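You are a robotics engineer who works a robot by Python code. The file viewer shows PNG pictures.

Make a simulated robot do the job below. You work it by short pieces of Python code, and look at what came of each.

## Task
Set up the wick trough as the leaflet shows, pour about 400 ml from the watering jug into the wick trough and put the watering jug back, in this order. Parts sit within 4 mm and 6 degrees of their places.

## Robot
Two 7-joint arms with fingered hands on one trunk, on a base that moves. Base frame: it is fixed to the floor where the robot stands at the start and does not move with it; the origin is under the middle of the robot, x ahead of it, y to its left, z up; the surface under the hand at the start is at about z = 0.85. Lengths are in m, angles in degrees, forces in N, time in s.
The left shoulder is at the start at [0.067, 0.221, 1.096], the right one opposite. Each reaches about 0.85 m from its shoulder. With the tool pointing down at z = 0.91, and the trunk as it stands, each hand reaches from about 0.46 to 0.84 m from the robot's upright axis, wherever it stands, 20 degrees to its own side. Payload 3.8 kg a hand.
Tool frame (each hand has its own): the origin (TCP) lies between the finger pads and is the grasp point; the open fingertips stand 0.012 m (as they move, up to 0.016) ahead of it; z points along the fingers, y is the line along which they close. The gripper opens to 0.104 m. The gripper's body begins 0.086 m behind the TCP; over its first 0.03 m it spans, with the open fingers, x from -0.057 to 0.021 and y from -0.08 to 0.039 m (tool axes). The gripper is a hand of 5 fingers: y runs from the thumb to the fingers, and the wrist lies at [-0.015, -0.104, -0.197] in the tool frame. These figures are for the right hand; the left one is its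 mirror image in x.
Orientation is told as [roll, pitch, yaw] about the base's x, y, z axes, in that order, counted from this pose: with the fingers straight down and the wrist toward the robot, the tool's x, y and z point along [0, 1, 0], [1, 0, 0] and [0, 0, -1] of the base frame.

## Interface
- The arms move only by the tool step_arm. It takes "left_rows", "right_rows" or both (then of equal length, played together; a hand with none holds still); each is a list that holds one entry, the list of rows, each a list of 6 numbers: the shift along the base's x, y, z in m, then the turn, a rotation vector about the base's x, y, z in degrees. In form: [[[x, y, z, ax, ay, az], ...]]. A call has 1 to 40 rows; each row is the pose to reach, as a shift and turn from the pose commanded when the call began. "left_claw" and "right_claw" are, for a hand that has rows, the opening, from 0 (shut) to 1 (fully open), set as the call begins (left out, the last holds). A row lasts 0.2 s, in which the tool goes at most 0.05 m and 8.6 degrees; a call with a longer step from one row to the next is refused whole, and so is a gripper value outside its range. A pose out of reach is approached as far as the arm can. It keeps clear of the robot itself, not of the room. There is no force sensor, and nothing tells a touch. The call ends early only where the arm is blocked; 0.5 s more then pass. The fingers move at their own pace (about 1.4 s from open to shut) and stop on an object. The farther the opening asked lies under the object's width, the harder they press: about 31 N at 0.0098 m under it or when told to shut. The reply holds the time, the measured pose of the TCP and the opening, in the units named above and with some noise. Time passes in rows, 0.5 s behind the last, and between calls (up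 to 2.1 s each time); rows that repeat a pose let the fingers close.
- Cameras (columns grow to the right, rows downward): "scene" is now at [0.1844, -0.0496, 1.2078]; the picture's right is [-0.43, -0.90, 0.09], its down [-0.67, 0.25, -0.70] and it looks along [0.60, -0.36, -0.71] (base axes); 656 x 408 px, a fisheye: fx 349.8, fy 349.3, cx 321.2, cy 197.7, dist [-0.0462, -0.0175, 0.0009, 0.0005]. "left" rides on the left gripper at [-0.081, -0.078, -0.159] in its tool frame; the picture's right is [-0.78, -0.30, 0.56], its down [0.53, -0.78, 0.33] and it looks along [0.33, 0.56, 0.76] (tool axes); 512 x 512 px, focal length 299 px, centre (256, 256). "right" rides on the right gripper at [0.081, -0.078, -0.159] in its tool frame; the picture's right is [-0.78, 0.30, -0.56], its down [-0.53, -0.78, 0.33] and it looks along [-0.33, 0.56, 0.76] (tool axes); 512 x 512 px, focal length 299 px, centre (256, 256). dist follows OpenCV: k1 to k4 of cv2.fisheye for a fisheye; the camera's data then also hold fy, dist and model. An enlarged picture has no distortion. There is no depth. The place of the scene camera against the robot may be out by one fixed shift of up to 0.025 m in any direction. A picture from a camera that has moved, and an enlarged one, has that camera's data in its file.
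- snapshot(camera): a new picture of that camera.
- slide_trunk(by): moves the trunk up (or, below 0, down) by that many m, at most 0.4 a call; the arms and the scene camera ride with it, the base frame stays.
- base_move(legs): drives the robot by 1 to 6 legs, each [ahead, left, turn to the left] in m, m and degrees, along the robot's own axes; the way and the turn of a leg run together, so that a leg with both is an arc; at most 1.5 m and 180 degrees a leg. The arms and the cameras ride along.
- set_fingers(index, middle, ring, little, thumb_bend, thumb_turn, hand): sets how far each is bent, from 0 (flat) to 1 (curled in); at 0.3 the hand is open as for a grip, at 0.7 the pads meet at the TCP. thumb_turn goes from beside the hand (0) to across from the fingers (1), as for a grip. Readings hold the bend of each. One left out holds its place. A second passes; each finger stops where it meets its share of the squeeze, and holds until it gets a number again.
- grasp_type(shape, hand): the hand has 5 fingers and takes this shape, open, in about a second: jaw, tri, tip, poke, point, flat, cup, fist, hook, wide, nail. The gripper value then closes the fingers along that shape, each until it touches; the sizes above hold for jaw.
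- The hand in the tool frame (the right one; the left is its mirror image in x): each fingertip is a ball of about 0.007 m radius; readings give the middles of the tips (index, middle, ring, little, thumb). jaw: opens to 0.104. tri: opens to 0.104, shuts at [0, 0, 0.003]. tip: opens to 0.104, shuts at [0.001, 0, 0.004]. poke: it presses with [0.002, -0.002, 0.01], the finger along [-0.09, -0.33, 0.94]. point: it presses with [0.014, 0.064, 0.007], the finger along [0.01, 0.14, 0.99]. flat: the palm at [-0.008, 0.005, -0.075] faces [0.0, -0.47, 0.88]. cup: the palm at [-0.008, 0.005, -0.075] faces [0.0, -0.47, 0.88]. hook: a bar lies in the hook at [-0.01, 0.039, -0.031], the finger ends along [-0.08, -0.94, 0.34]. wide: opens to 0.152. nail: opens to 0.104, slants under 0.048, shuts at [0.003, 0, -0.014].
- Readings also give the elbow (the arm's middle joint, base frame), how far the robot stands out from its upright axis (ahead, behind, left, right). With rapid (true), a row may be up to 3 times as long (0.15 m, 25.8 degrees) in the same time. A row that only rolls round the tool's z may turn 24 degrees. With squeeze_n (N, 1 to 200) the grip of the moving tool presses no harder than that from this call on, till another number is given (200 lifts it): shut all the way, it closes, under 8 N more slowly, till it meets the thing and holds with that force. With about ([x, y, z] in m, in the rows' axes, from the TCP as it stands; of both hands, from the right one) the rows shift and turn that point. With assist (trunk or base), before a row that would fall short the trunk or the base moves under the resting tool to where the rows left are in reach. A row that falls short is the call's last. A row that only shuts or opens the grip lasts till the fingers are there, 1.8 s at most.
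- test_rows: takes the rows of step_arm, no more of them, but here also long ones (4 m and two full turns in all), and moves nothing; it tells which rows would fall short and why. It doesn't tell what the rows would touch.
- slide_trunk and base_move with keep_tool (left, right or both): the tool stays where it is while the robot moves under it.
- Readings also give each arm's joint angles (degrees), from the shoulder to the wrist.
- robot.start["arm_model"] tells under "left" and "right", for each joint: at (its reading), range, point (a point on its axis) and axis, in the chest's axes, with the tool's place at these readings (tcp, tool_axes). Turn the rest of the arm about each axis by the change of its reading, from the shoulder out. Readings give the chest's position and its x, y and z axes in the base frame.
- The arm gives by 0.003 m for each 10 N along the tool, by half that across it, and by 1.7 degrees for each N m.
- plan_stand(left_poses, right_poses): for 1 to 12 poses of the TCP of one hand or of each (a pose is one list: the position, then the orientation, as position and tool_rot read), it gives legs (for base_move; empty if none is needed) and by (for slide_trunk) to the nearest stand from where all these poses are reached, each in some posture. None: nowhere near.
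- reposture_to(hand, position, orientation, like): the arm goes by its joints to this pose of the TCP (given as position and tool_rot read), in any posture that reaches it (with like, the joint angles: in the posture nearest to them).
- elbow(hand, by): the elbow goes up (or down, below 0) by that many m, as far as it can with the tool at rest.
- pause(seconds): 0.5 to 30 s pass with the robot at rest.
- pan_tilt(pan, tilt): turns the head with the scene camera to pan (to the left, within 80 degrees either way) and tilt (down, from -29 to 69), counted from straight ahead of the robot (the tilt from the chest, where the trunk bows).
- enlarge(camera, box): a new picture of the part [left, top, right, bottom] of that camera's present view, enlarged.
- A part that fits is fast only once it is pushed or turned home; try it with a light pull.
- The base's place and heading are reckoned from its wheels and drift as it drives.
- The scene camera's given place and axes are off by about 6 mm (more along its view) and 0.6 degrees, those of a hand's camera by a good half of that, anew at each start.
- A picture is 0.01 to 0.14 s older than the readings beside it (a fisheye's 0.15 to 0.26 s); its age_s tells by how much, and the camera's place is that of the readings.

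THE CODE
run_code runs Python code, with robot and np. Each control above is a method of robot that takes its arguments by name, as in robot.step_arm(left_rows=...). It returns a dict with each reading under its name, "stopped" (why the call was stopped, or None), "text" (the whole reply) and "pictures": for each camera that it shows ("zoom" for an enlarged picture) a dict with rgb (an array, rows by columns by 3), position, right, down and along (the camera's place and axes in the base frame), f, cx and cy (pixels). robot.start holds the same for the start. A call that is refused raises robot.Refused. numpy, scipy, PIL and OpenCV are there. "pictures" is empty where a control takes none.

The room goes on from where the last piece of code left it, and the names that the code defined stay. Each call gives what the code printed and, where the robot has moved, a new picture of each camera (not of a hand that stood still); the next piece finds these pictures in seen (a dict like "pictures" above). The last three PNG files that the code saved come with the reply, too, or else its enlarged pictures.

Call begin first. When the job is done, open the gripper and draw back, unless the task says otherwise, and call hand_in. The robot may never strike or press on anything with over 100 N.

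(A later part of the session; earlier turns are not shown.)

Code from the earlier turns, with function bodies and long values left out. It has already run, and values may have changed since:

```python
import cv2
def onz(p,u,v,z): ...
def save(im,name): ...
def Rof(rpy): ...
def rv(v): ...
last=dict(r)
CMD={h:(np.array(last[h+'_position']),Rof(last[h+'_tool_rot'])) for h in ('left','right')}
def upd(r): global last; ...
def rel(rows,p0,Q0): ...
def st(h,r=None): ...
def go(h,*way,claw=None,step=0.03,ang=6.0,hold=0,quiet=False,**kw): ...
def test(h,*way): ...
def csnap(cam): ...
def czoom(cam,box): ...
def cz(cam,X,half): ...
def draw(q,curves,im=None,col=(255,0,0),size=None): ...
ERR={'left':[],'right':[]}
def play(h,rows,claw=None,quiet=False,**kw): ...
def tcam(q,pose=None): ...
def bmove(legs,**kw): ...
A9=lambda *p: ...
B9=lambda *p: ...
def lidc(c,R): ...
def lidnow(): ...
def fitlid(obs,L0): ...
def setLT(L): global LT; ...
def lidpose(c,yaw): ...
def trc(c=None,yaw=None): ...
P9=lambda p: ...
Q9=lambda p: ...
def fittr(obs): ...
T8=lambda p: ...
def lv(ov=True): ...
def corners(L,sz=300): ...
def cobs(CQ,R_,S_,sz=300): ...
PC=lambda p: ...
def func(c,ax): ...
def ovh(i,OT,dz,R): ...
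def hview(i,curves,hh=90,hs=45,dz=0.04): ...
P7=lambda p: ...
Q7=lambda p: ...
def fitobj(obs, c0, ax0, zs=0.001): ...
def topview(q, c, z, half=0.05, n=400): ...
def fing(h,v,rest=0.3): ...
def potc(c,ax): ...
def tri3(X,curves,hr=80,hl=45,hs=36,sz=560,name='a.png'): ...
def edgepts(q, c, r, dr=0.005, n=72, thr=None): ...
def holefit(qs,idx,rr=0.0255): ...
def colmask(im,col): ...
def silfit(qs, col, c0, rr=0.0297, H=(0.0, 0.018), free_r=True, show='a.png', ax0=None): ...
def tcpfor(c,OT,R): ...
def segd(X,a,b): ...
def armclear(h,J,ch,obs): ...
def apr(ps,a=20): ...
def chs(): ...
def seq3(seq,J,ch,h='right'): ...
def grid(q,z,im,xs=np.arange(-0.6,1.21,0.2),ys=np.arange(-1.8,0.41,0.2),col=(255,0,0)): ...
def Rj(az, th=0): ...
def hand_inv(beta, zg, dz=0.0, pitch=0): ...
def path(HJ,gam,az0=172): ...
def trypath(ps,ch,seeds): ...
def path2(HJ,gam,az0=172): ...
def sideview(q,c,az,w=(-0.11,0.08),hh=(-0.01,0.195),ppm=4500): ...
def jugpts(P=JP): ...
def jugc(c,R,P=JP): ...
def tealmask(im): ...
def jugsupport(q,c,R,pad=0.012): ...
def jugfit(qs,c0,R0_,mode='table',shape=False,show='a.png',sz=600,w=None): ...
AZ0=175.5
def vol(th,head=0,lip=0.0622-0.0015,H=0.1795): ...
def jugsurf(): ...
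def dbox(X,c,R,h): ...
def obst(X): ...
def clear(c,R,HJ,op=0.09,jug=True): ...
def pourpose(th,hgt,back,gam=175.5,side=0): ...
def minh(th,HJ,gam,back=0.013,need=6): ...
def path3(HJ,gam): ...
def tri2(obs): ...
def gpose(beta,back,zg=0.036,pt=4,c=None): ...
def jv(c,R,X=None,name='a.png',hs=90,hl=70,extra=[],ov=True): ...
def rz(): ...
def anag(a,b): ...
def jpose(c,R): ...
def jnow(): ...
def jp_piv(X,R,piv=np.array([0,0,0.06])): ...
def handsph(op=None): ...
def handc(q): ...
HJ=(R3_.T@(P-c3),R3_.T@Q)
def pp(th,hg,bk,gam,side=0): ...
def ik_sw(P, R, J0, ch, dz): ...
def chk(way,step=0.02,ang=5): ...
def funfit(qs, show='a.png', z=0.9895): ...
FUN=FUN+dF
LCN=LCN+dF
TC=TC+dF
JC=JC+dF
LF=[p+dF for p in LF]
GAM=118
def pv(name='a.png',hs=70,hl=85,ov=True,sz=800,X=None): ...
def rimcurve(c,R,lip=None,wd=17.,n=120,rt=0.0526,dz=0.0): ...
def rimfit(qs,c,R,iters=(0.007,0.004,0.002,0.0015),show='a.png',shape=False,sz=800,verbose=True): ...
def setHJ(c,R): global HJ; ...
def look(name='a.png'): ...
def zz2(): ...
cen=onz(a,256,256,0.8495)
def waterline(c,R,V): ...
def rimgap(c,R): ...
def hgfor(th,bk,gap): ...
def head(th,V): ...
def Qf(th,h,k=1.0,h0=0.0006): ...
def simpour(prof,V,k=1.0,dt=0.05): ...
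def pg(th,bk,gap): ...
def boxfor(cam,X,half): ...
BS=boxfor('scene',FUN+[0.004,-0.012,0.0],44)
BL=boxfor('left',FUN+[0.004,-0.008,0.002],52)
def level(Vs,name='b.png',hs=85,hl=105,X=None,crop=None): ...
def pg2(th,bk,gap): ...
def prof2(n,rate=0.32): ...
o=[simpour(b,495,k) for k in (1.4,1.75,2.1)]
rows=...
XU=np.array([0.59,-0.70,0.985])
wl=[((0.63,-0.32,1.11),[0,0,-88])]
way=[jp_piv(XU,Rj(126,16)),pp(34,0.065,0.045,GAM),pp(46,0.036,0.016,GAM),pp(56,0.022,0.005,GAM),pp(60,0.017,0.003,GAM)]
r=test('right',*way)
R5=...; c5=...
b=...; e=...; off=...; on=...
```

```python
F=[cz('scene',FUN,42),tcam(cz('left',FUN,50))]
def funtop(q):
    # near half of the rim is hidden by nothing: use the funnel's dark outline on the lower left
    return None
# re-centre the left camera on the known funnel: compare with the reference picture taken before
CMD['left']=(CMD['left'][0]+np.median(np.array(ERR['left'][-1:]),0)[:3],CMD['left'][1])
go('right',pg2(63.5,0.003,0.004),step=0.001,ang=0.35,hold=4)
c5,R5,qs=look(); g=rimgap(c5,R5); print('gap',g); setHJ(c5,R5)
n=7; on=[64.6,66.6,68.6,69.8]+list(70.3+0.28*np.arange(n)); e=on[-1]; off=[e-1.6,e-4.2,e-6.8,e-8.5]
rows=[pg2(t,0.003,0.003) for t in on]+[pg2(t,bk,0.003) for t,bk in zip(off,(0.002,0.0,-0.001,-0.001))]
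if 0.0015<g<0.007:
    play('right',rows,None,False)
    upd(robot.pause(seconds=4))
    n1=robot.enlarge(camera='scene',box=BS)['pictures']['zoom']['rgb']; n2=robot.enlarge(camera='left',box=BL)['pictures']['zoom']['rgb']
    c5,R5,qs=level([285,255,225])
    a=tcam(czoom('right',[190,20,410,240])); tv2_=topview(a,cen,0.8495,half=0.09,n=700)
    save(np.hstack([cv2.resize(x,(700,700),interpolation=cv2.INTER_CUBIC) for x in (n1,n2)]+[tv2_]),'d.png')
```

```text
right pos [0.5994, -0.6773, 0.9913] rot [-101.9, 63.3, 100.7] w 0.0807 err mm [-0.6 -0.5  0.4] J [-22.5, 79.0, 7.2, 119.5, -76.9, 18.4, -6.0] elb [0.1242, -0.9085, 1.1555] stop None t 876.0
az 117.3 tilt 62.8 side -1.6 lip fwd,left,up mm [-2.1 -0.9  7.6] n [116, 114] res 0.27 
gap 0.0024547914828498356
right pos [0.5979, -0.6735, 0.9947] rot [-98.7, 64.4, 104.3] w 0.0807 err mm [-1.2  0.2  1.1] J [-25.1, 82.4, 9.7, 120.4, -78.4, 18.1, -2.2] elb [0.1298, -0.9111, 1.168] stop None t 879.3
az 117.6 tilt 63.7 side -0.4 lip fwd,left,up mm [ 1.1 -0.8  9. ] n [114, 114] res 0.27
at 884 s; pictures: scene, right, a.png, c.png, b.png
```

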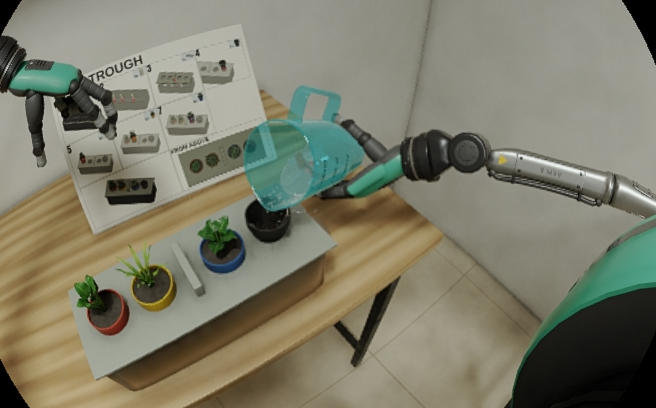

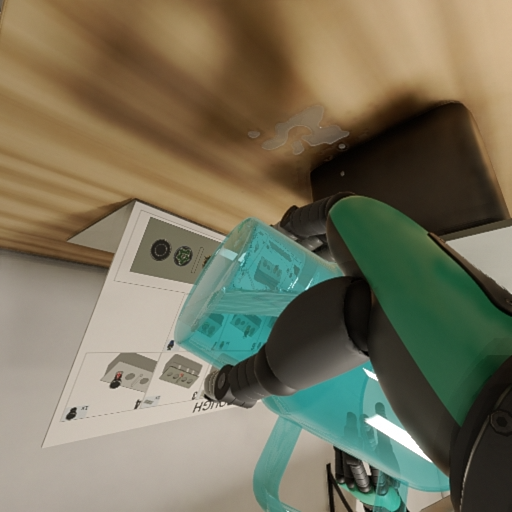

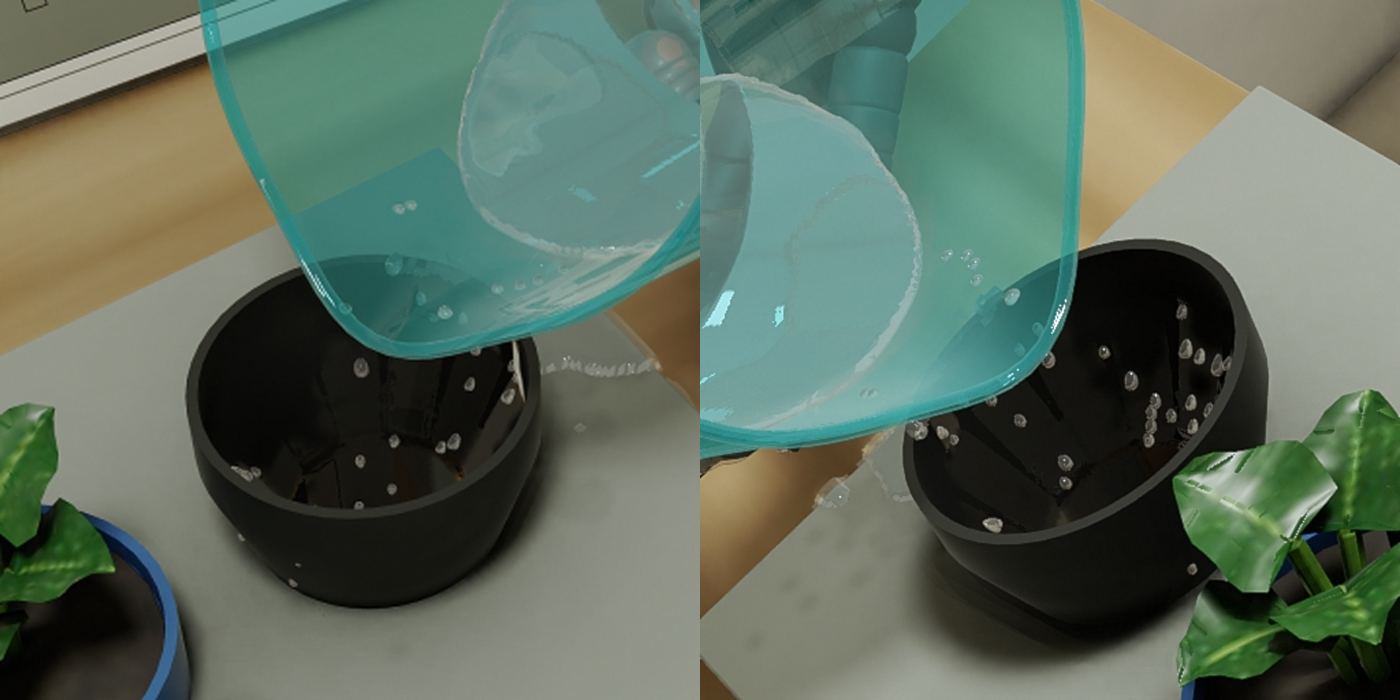

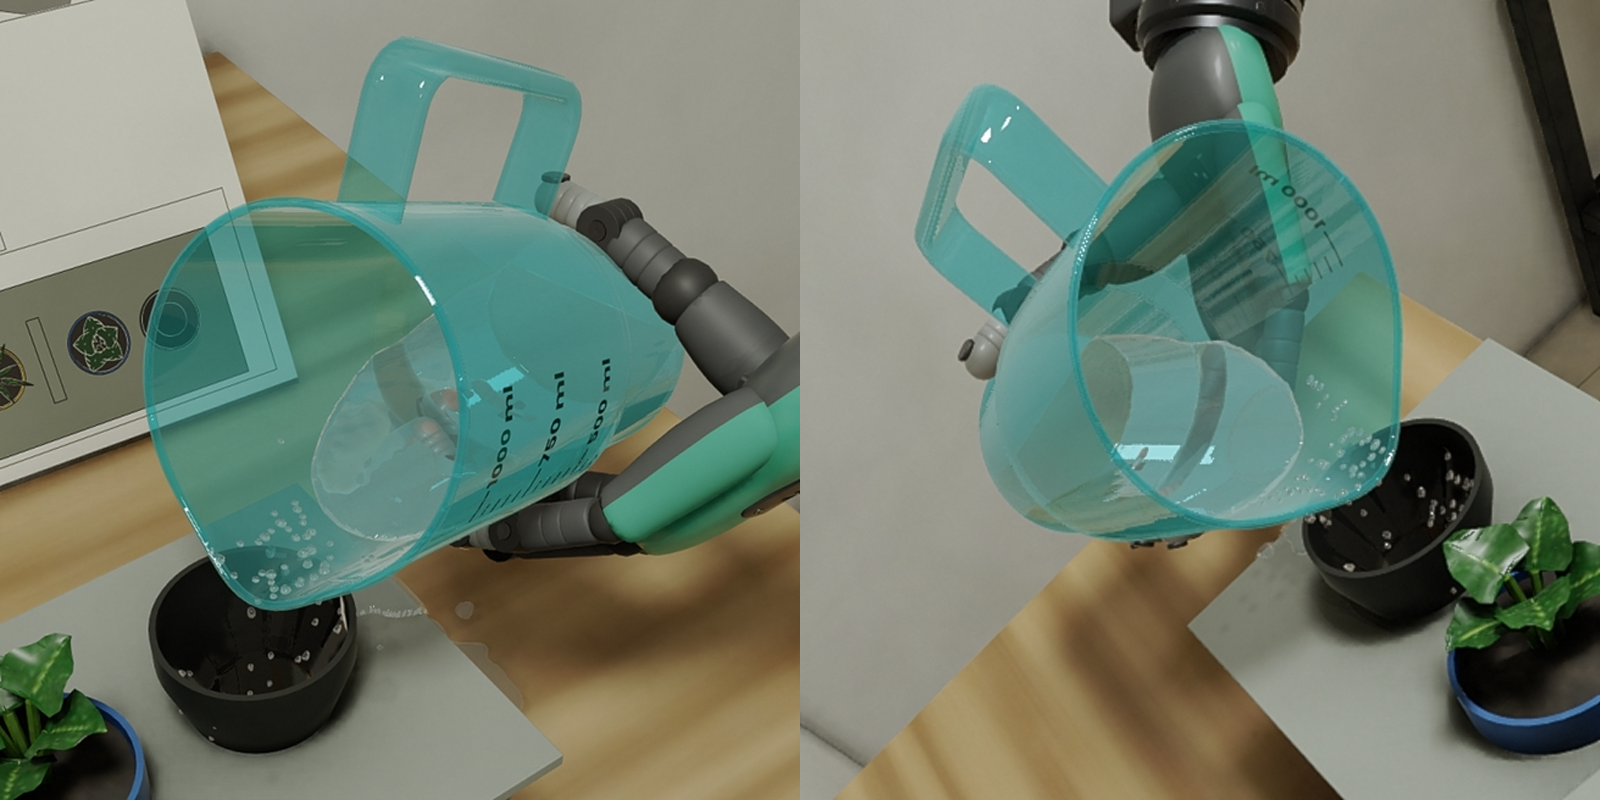

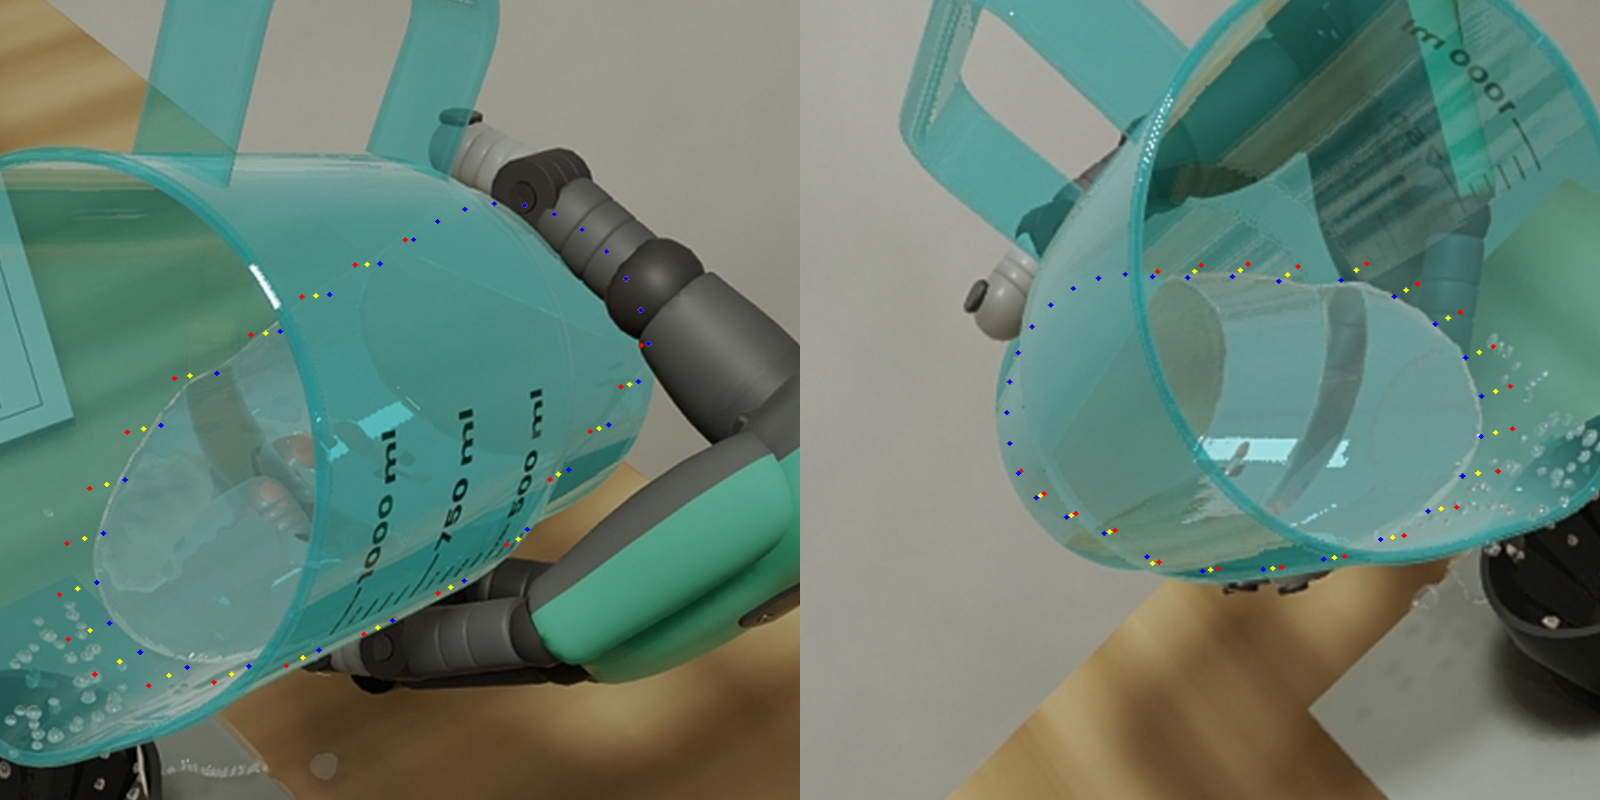

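```python
way=[pp(57,0.02,0.002,GAM),pp(46,0.036,0.014,GAM),pp(34,0.065,0.045,GAM),jp_piv(XU+[0,0,0.015],Rj(126,16)),jp_piv(XU+[0,0,0.015],Rj(134,0))]
print(chk(way,0.008,3)); r=test('right',*way)
if 'every row' in r['text']:
    go('right',*way,step=0.006,ang=2,hold=8)
    wl=[((0.63,-0.34,1.09),rv([-18,0,0])@Rof([0,0,-88]))]
    r=test('left',*wl)
    if 'every row' in r['text']: go('left',*wl,step=0.02,hold=3)
    c,R=jnow()
    qs=[cz('scene',c+R@[0,0,0.1],72),tcam(cz('left',c+R@[0,0,0.1],95))]
    c6,R6,x=rimfit(qs,c,R,show=None)
    zs=[cz('scene',c+R@[0,0,0.06],36),tcam(cz('left',c+R@[0,0,0.06],52))]
    ims=[]
    for q in zs:
        im=cv2.resize(q['rgb'],(800,800),interpolation=cv2.INTER_CUBIC)
        for V,col in zip((280,250,220),((255,0,0),(255,255,0),(0,0,255))):
            for p in waterline(c6,R6,V)[::4]: draw(q,[p[None]],im,col)
        ims.append(im)
    save(np.hstack(ims),'b.png')
```

```text
{'lid': (15, 'fing'), 'trough': (21, 'fing'), 'fun': (6, 'jug'), 'blue': (42, 'jug'), 'table': (39, 'cam')}
every row is in reach
right fingertips at the last pose, as now bent (base frame): [[0.577, -0.657, 0.97], [0.579, -0.656, 0.987], [0.572, -0.654, 1.002], [0.55, -0.658, 1.019], [0.633, -0.728, 0.977]]
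right pos [0.601, -0.6927, 0.9775] rot [-86.5, 1.5, 128.1] w 0.0806 err mm [-1.2  0.6  0.7] J [16.2, 56.6, -13.2, 79.5, -34.8, 76.5, -3.5] elb [0.182, -0.8627, 1.0509] stop None t 892.7
every row is in reach
left fingertips at the last pose, as now bent (base frame): [[0.623, -0.396, 1.103], [0.64, -0.396, 1.103], [0.655, -0.317, 1.14], [0.666, -0.314, 1.146], [0.628, -0.287, 1.07]]
left pos [0.632, -0.3422, 1.0901] rot [-0.7, -18.0, -87.7] w 0.0964 err mm [ 2.  -2.2  0.1] J [80.3, 37.9, -62.0, 78.1, 118.2, -71.7, -53.4] elb [0.3679, -0.0205, 1.161] stop None t 894.0
az 135.3 tilt -0.2 side 1.1 lip fwd,left,up mm [-118.3   21.   128.2] n [120, 78] res 0.26
at 894 s; pictures: scene, right, left, b.png
```

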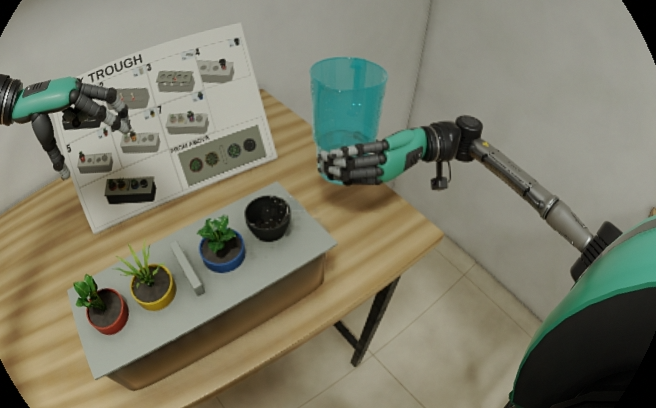

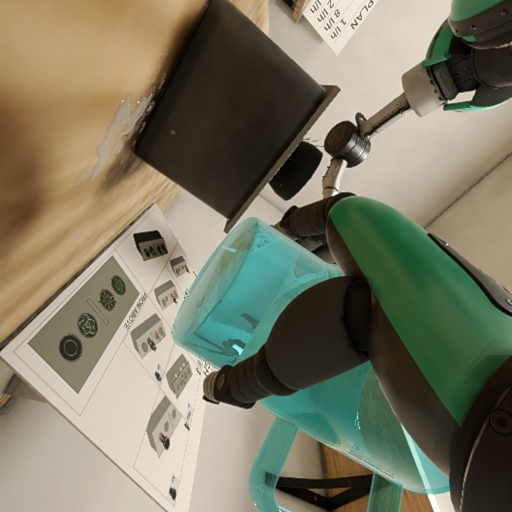

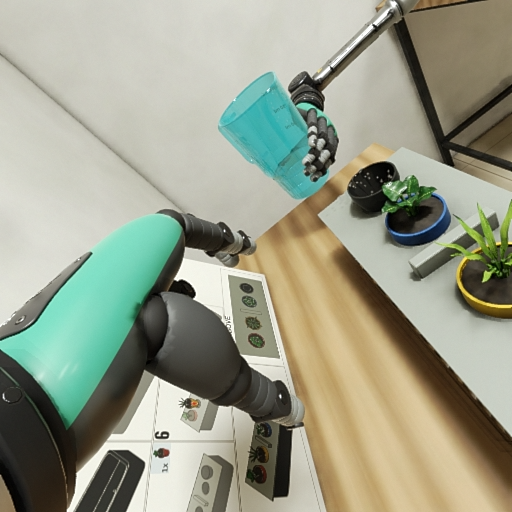

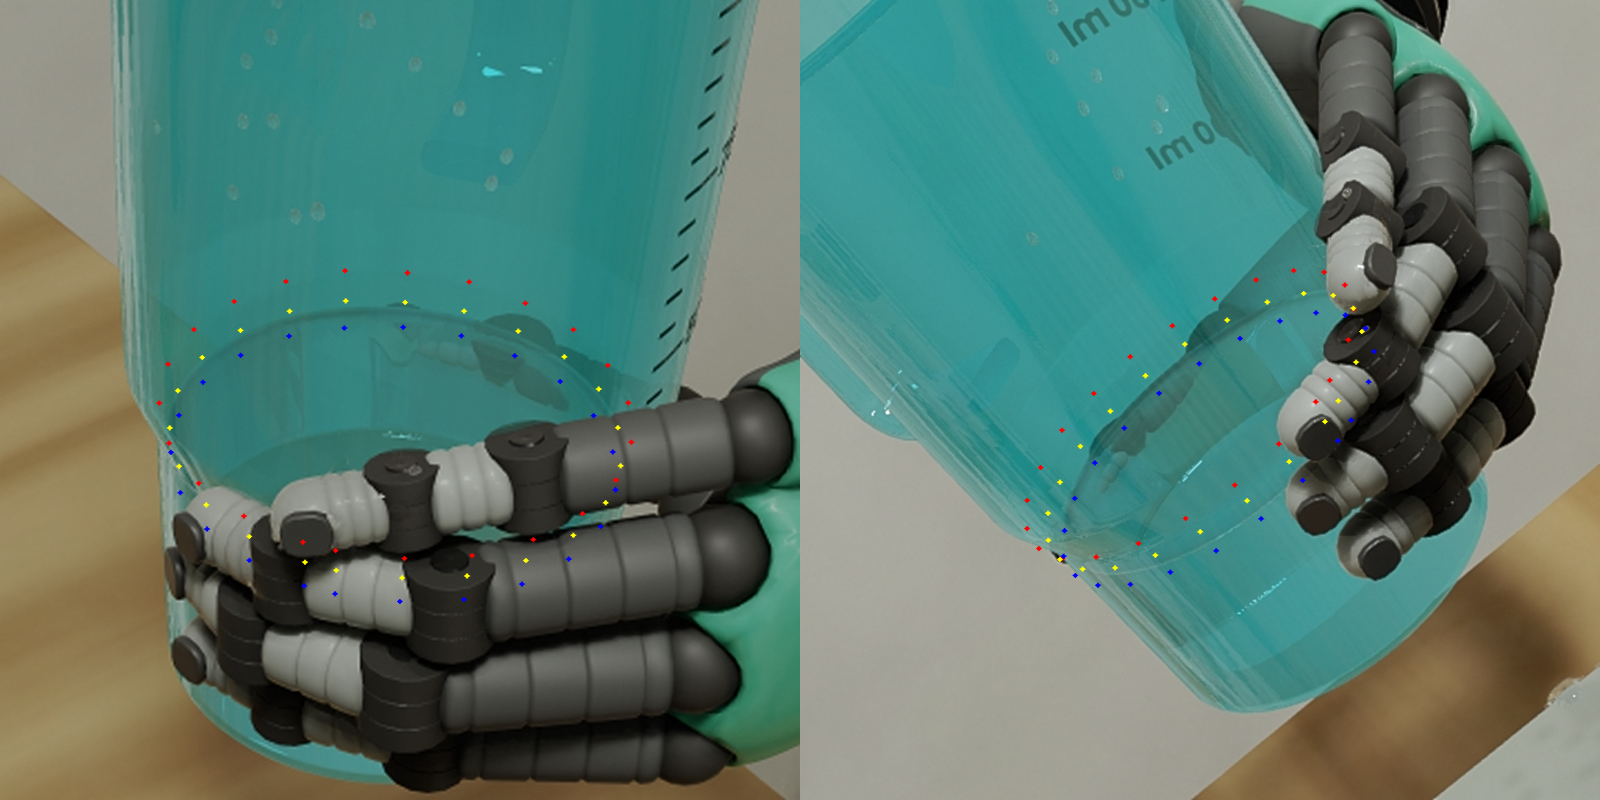

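```python
import inspect
c,R=c6,R6
qs=[cz('scene',c+R@[0,0,.1],72),tcam(cz('left',c+R@[0,0,.1],95))]
c7,R7,x7=rimfit(qs,c,R,show='a.png')
print(c7,R7)
p=csnap('scene'); save(cv2.resize(p['rgb'],None,fx=2,fy=2,interpolation=cv2.INTER_CUBIC),'b.png')
qq=jv(c7,R7,name='c.png')
st('right'); st('left')
```

```text
az 135.6 tilt -0.2 side 1.1 lip fwd,left,up mm [-118.6   21.1  128. ] n [119, 80] res 0.27 
[ 0.5929 -0.7035  0.9394] [[-0.7139 -0.7001  0.0158]
 [ 0.7003 -0.7138  0.0121]
 [ 0.0028  0.0197  0.9998]]
right pos [0.6009, -0.6928, 0.9775] rot [-86.5, 1.5, 128.1] w 0.0806 err mm [-1.3  0.5  0.7] J [16.3, 56.5, -13.3, 79.3, -34.9, 76.5, -3.6] elb [0.1863, -0.8614, 1.0547] stop None t 894.0
left pos [0.632, -0.3422, 1.0901] rot [-0.7, -18.0, -87.7] w 0.0964 err mm [ 2.  -2.2  0.1] J [80.3, 37.9, -62.0, 78.1, 118.2, -71.7, -53.4] elb [0.3679, -0.0205, 1.161] stop None t 894.0
at 894 s; pictures: a.png, b.png, c.png
```

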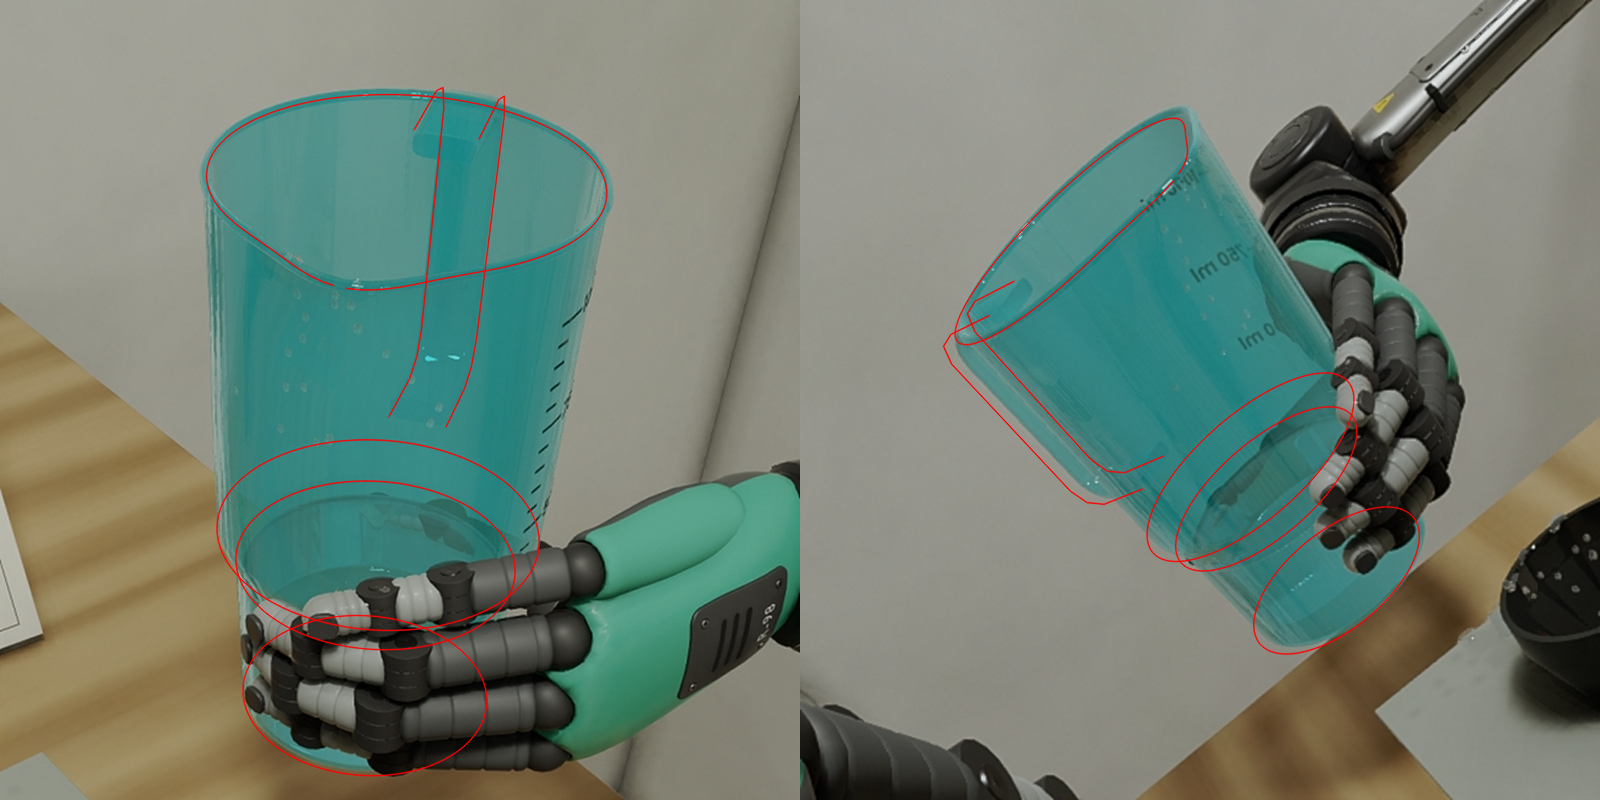

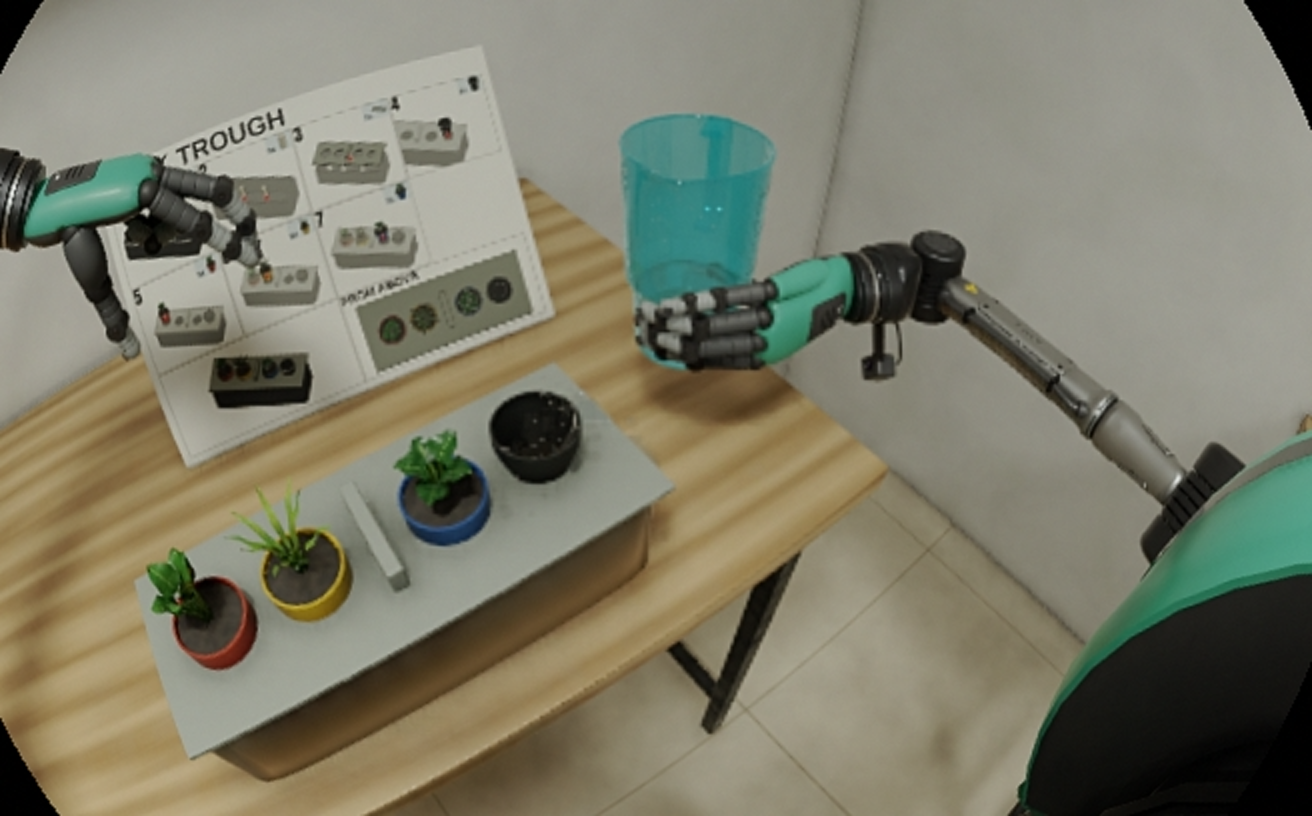

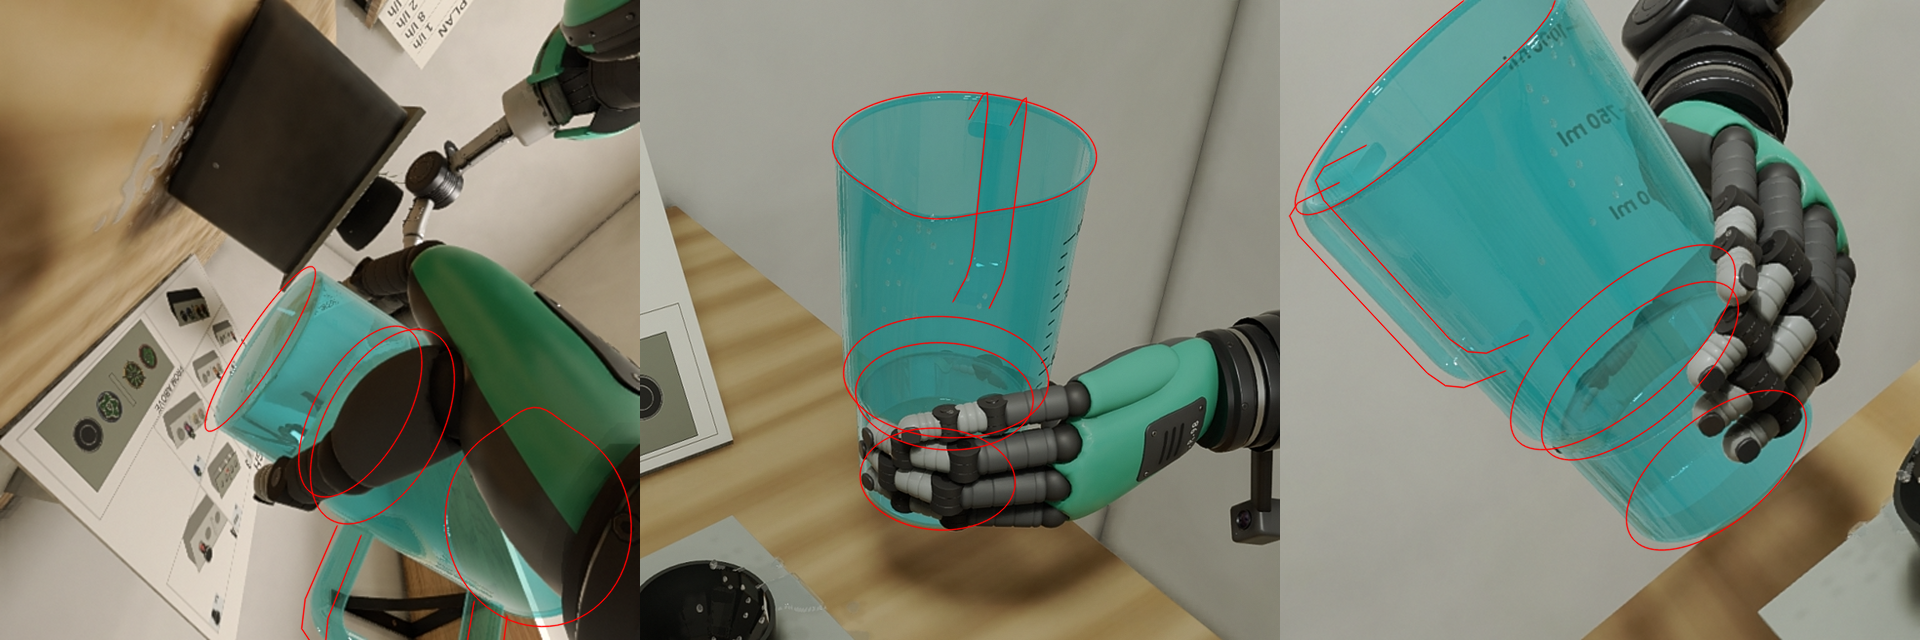

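```python
setHJ(c7,R7); print(HJ)
r=test('left',((0.60,-0.30,1.2),[0,-10,-87]),((0.53,-0.10,1.2),[0,0,-85]))
if 'every row' in r['text']:
    go('left',((0.60,-0.30,1.2),[0,-10,-87]),((0.53,-0.10,1.2),[0,0,-85]),step=0.025)
st('right')
```

```text
(array([ 0.0006, -0.013 ,  0.0377]), array([[-0.0215,  0.991 , -0.132 ],
       [ 0.0453, -0.1309, -0.9904],
       [-0.9987, -0.0273, -0.0421]]))
every row is in reach
left fingertips at the last pose, as now bent (base frame): [[0.526, -0.158, 1.196], [0.543, -0.157, 1.196], [0.554, -0.092, 1.255], [0.565, -0.09, 1.262], [0.525, -0.044, 1.198]]
left pos [0.5291, -0.1016, 1.1996] rot [0.2, -0.3, -85.2] w 0.0964 err mm [-0.9 -1.6 -0.4] J [92.1, 66.3, -56.1, 88.4, 121.5, -101.0, -51.2] elb [0.2638, 0.078, 1.2232] stop None t 897.3
right pos [0.6009, -0.6923, 0.9776] rot [-86.5, 1.5, 128.1] w 0.0806 err mm [-1.3  1.   0.8] J [16.4, 56.2, -13.6, 78.8, -35.1, 76.7, -3.9] elb [0.1875, -0.8601, 1.0554] stop None t 897.3
at 897 s; pictures: scene, left
```

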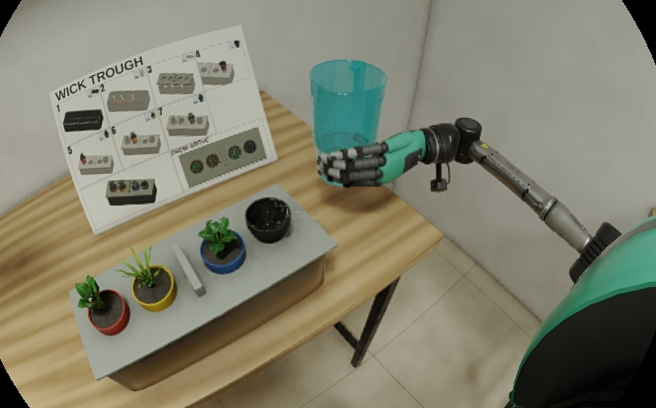

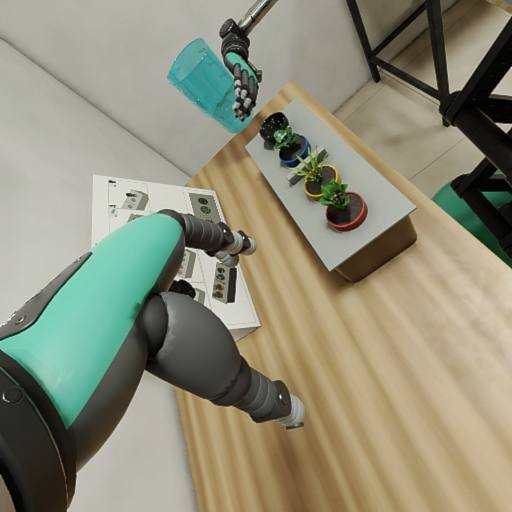

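```python
r=bmove([[0.02,-0.10,0]],keep_tool='right'); st('right'); st('left'); print(jnow())
```

```text
[ 0.0881 -0.3971  0.1   ] -> [0.1106, -0.497, -0.1] None [0.535, 0.387, 0.547, 0.529]
right pos [0.6012, -0.6918, 0.9775] rot [-86.6, 1.6, 128.0] w 0.0802 err mm [0.2 0.2 0. ] J [10.1, 54.9, -15.7, 96.9, -38.2, 60.3, -0.6] elb [0.1861, -0.9558, 1.04] stop None t 900.0
left pos [0.5498, -0.1981, 1.1995] rot [0.2, -0.2, -85.2] w 0.0964 err mm [0.7 0.8 0.5] J [92.2, 66.2, -56.1, 88.3, 121.4, -101.1, -51.2] elb [0.2825, -0.0198, 1.2251] stop None t 900.0
(array([ 0.5918, -0.7021,  0.94  ]), array([[-0.7135, -0.7006,  0.0131],
       [ 0.7007, -0.7134,  0.0121],
       [ 0.0009,  0.0178,  0.9998]]))
at 900 s; pictures: scene, left
```

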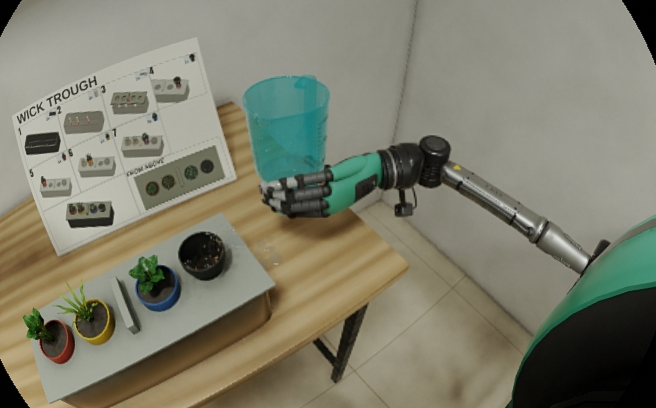

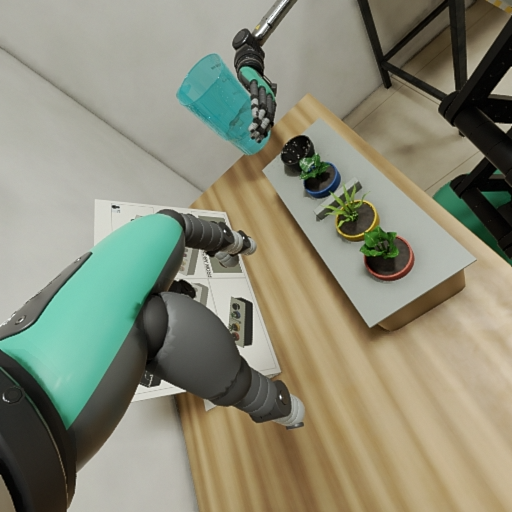

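```python
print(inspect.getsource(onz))
p=csnap('scene')
for uv in [(388,226),(440,262),(500,302),(545,332)]:
    print(uv,onz(p,uv,0.0))
print(last['right_elbow'],last['stands out'],last['robot x, y, heading'])
```

```text
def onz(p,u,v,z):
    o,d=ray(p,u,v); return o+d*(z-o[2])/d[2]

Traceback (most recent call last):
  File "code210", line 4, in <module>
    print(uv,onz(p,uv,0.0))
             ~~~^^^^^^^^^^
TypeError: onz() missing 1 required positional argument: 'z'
at 900 s; pictures: none, as the robot has not moved
```

```python
for uv in [(388,226),(440,262),(500,302),(545,332)]:
    print(uv,onz(p,*uv,0.0))
print(last['right_elbow'],last['stands out'],last['robot x, y, heading'])
```

```text
(388, 226) [ 1.0486 -1.4032  0.    ]
(440, 262) [ 0.7425 -1.5076  0.    ]
(500, 302) [ 0.3986 -1.6362  0.    ]
(545, 332) [ 0.1151 -1.7444  0.    ]
[0.1861, -0.9558, 1.04] [0.535, 0.387, 0.547, 0.529] [0.1106, -0.497, -0.1]
at 900 s; pictures: none, as the robot has not moved
```

```python
r=bmove([[0.018,-0.105,0]],keep_tool='right'); st('right'); st('left'); print(jnow())
upd(robot.pan_tilt(pan=-5,tilt=45))
out=funfit([cz('scene',FUN,42),tcam(cz('left',FUN,50))]); print(FUN,out)
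```

```text
[ 0.1106 -0.497  -0.1   ] -> [0.1298, -0.6043, 0.0] None [0.516, 0.378, 0.547, 0.517]
right pos [0.6011, -0.6914, 0.9774] rot [-86.6, 1.6, 128.0] w 0.0802 err mm [0.2 0.2 0. ] J [12.9, 50.4, -25.8, 108.4, -47.3, 44.8, 5.5] elb [0.2132, -1.0426, 1.0246] stop None t 903.0
left pos [0.5668, -0.3037, 1.2001] rot [0.1, -0.1, -85.2] w 0.0964 err mm [0.1 0.5 0.5] J [92.2, 66.2, -56.1, 88.3, 121.4, -101.1, -51.2] elb [0.3024, -0.1273, 1.2236] stop None t 903.0
(array([ 0.5917, -0.7017,  0.9399]), array([[-0.7135, -0.7006,  0.0132],
       [ 0.7007, -0.7134,  0.0122],
       [ 0.0008,  0.018 ,  0.9998]]))
scene 34 [ 0.514  -0.5459] 0.03
left 35 [ 0.5142 -0.5448] 0.06
[ 0.5148 -0.5436  0.9895] [array([ 0.514 , -0.5459]), array([ 0.5142, -0.5448])]
at 904 s; pictures: scene, left, a.png
```

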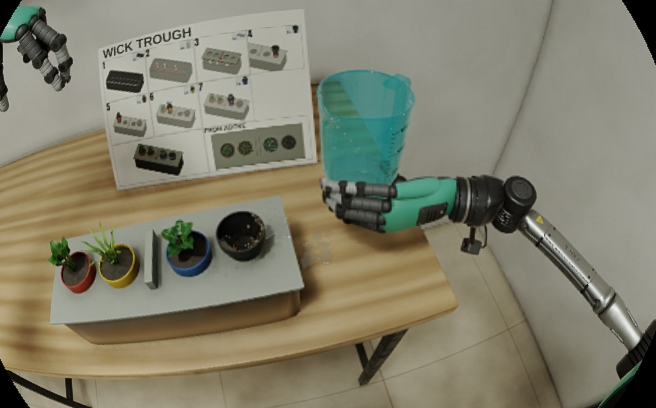

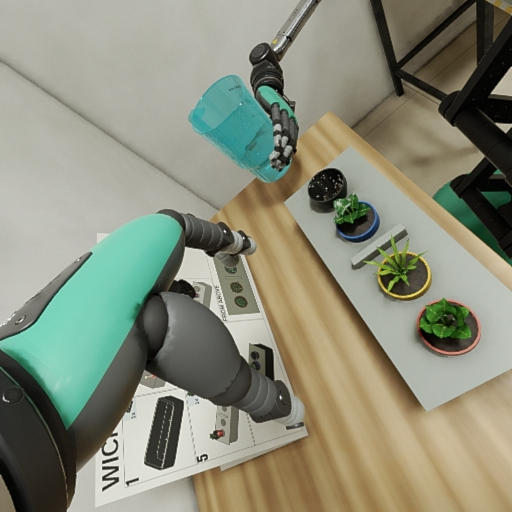

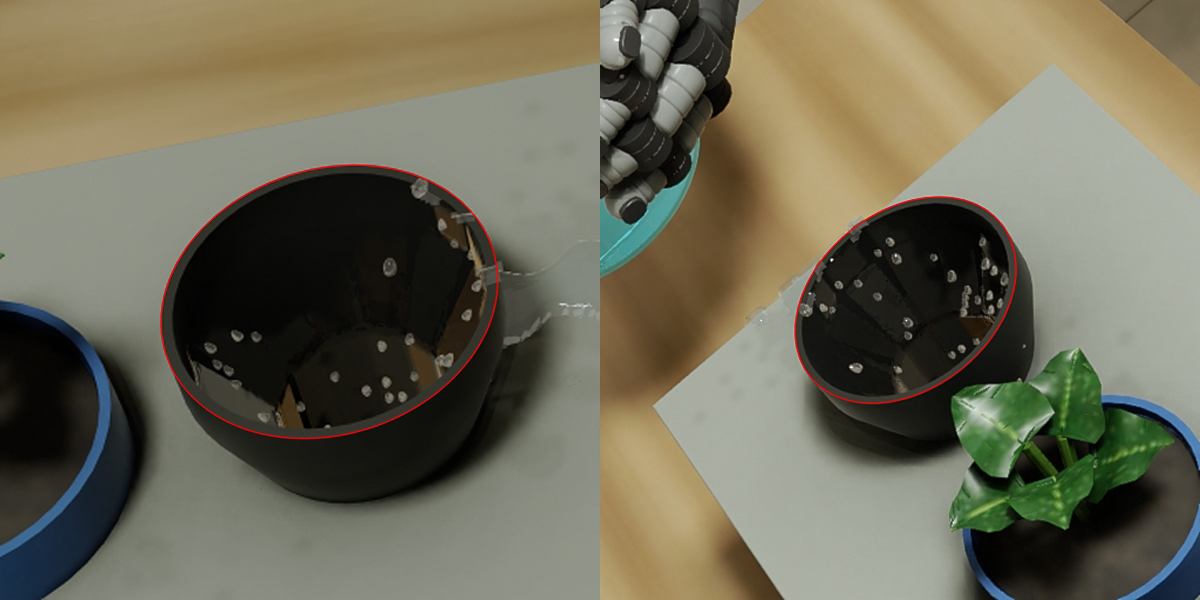

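```python
d=np.r_[np.mean(out,0)-FUN[:2],0]; print(d)
FUN=FUN+d; LCN=LCN+d; TC=TC+d; JC=JC+d; LF=[x+d for x in LF]
way=[jpose(JC+[0.01,0,0.09],Rj(155)),jpose(JC+[0,0,0.09],Rj(AZ0)),jpose(JC+[0,0,0.0],Rj(AZ0))]
print(way[-1])
for dz in [0.09,0.06,0.04,0.02,0.01,0.0]:
    print(dz,clear(JC+[0,0,dz],Rj(AZ0),HJ))
print(chk(way[:2]))
r=test('right',*way)
```

```text
[-0.0007 -0.0017  0.    ]
(array([ 0.5669, -0.6983,  0.8872]), array([[ 0.0178, -0.9777,  0.2093],
       [-0.0469,  0.2083,  0.9769],
       [-0.9987, -0.0273, -0.0421]]))
0.09 {}
0.06 {'table': (42, 'cam')}
0.04 {'table': (38, 'cam')}
0.02 {'table': (20, 'jug')}
0.01 {'table': (10, 'jug')}
0.0 {'table': (0, 'jug')}
{'table': (42, 'cam')}
every row is in reach
right fingertips at the last pose, as now bent (base frame): [[0.526, -0.686, 0.879], [0.526, -0.685, 0.896], [0.519, -0.687, 0.912], [0.506, -0.704, 0.929], [0.614, -0.705, 0.887]]
at 904 s; pictures: scene
```

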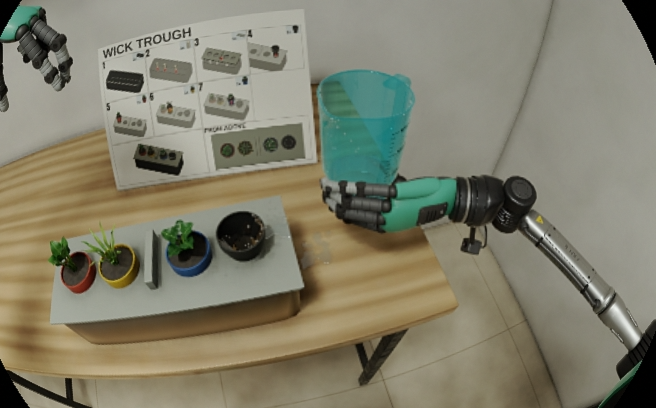

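```python
go('right',way[0],way[1],step=0.008,ang=2.5,hold=2)
c,R=jnow()
qs=[cz('scene',c+R@[0,0,.1],80),tcam(cz('left',c+R@[0,0,.1],70))]
c8,R8,x8=rimfit(qs,c,R,show='a.png'); print(c8,c8-JC); print(R8)
```

```text
right pos [0.5659, -0.6972, 0.9762] rot [-87.6, 1.4, 167.9] w 0.0797 err mm [-1.   1.1 -1. ] J [37.2, 39.6, -36.7, 78.5, -44.0, 95.8, -0.9] elb [0.3079, -0.9941, 1.0265] stop None t 908.6
az 175.2 tilt -0.1 side 0.6 lip fwd,left,up mm [-133.7   84.6  128.5] n [119, 114] res 0.13 
[ 0.5629 -0.7101  0.9399] [-0.0036  0.0012  0.0904]
[[-0.9965 -0.0833  0.0034]
 [ 0.0833 -0.9965  0.0105]
 [ 0.0025  0.0108  0.9999]]
at 909 s; pictures: scene, right, a.png
```

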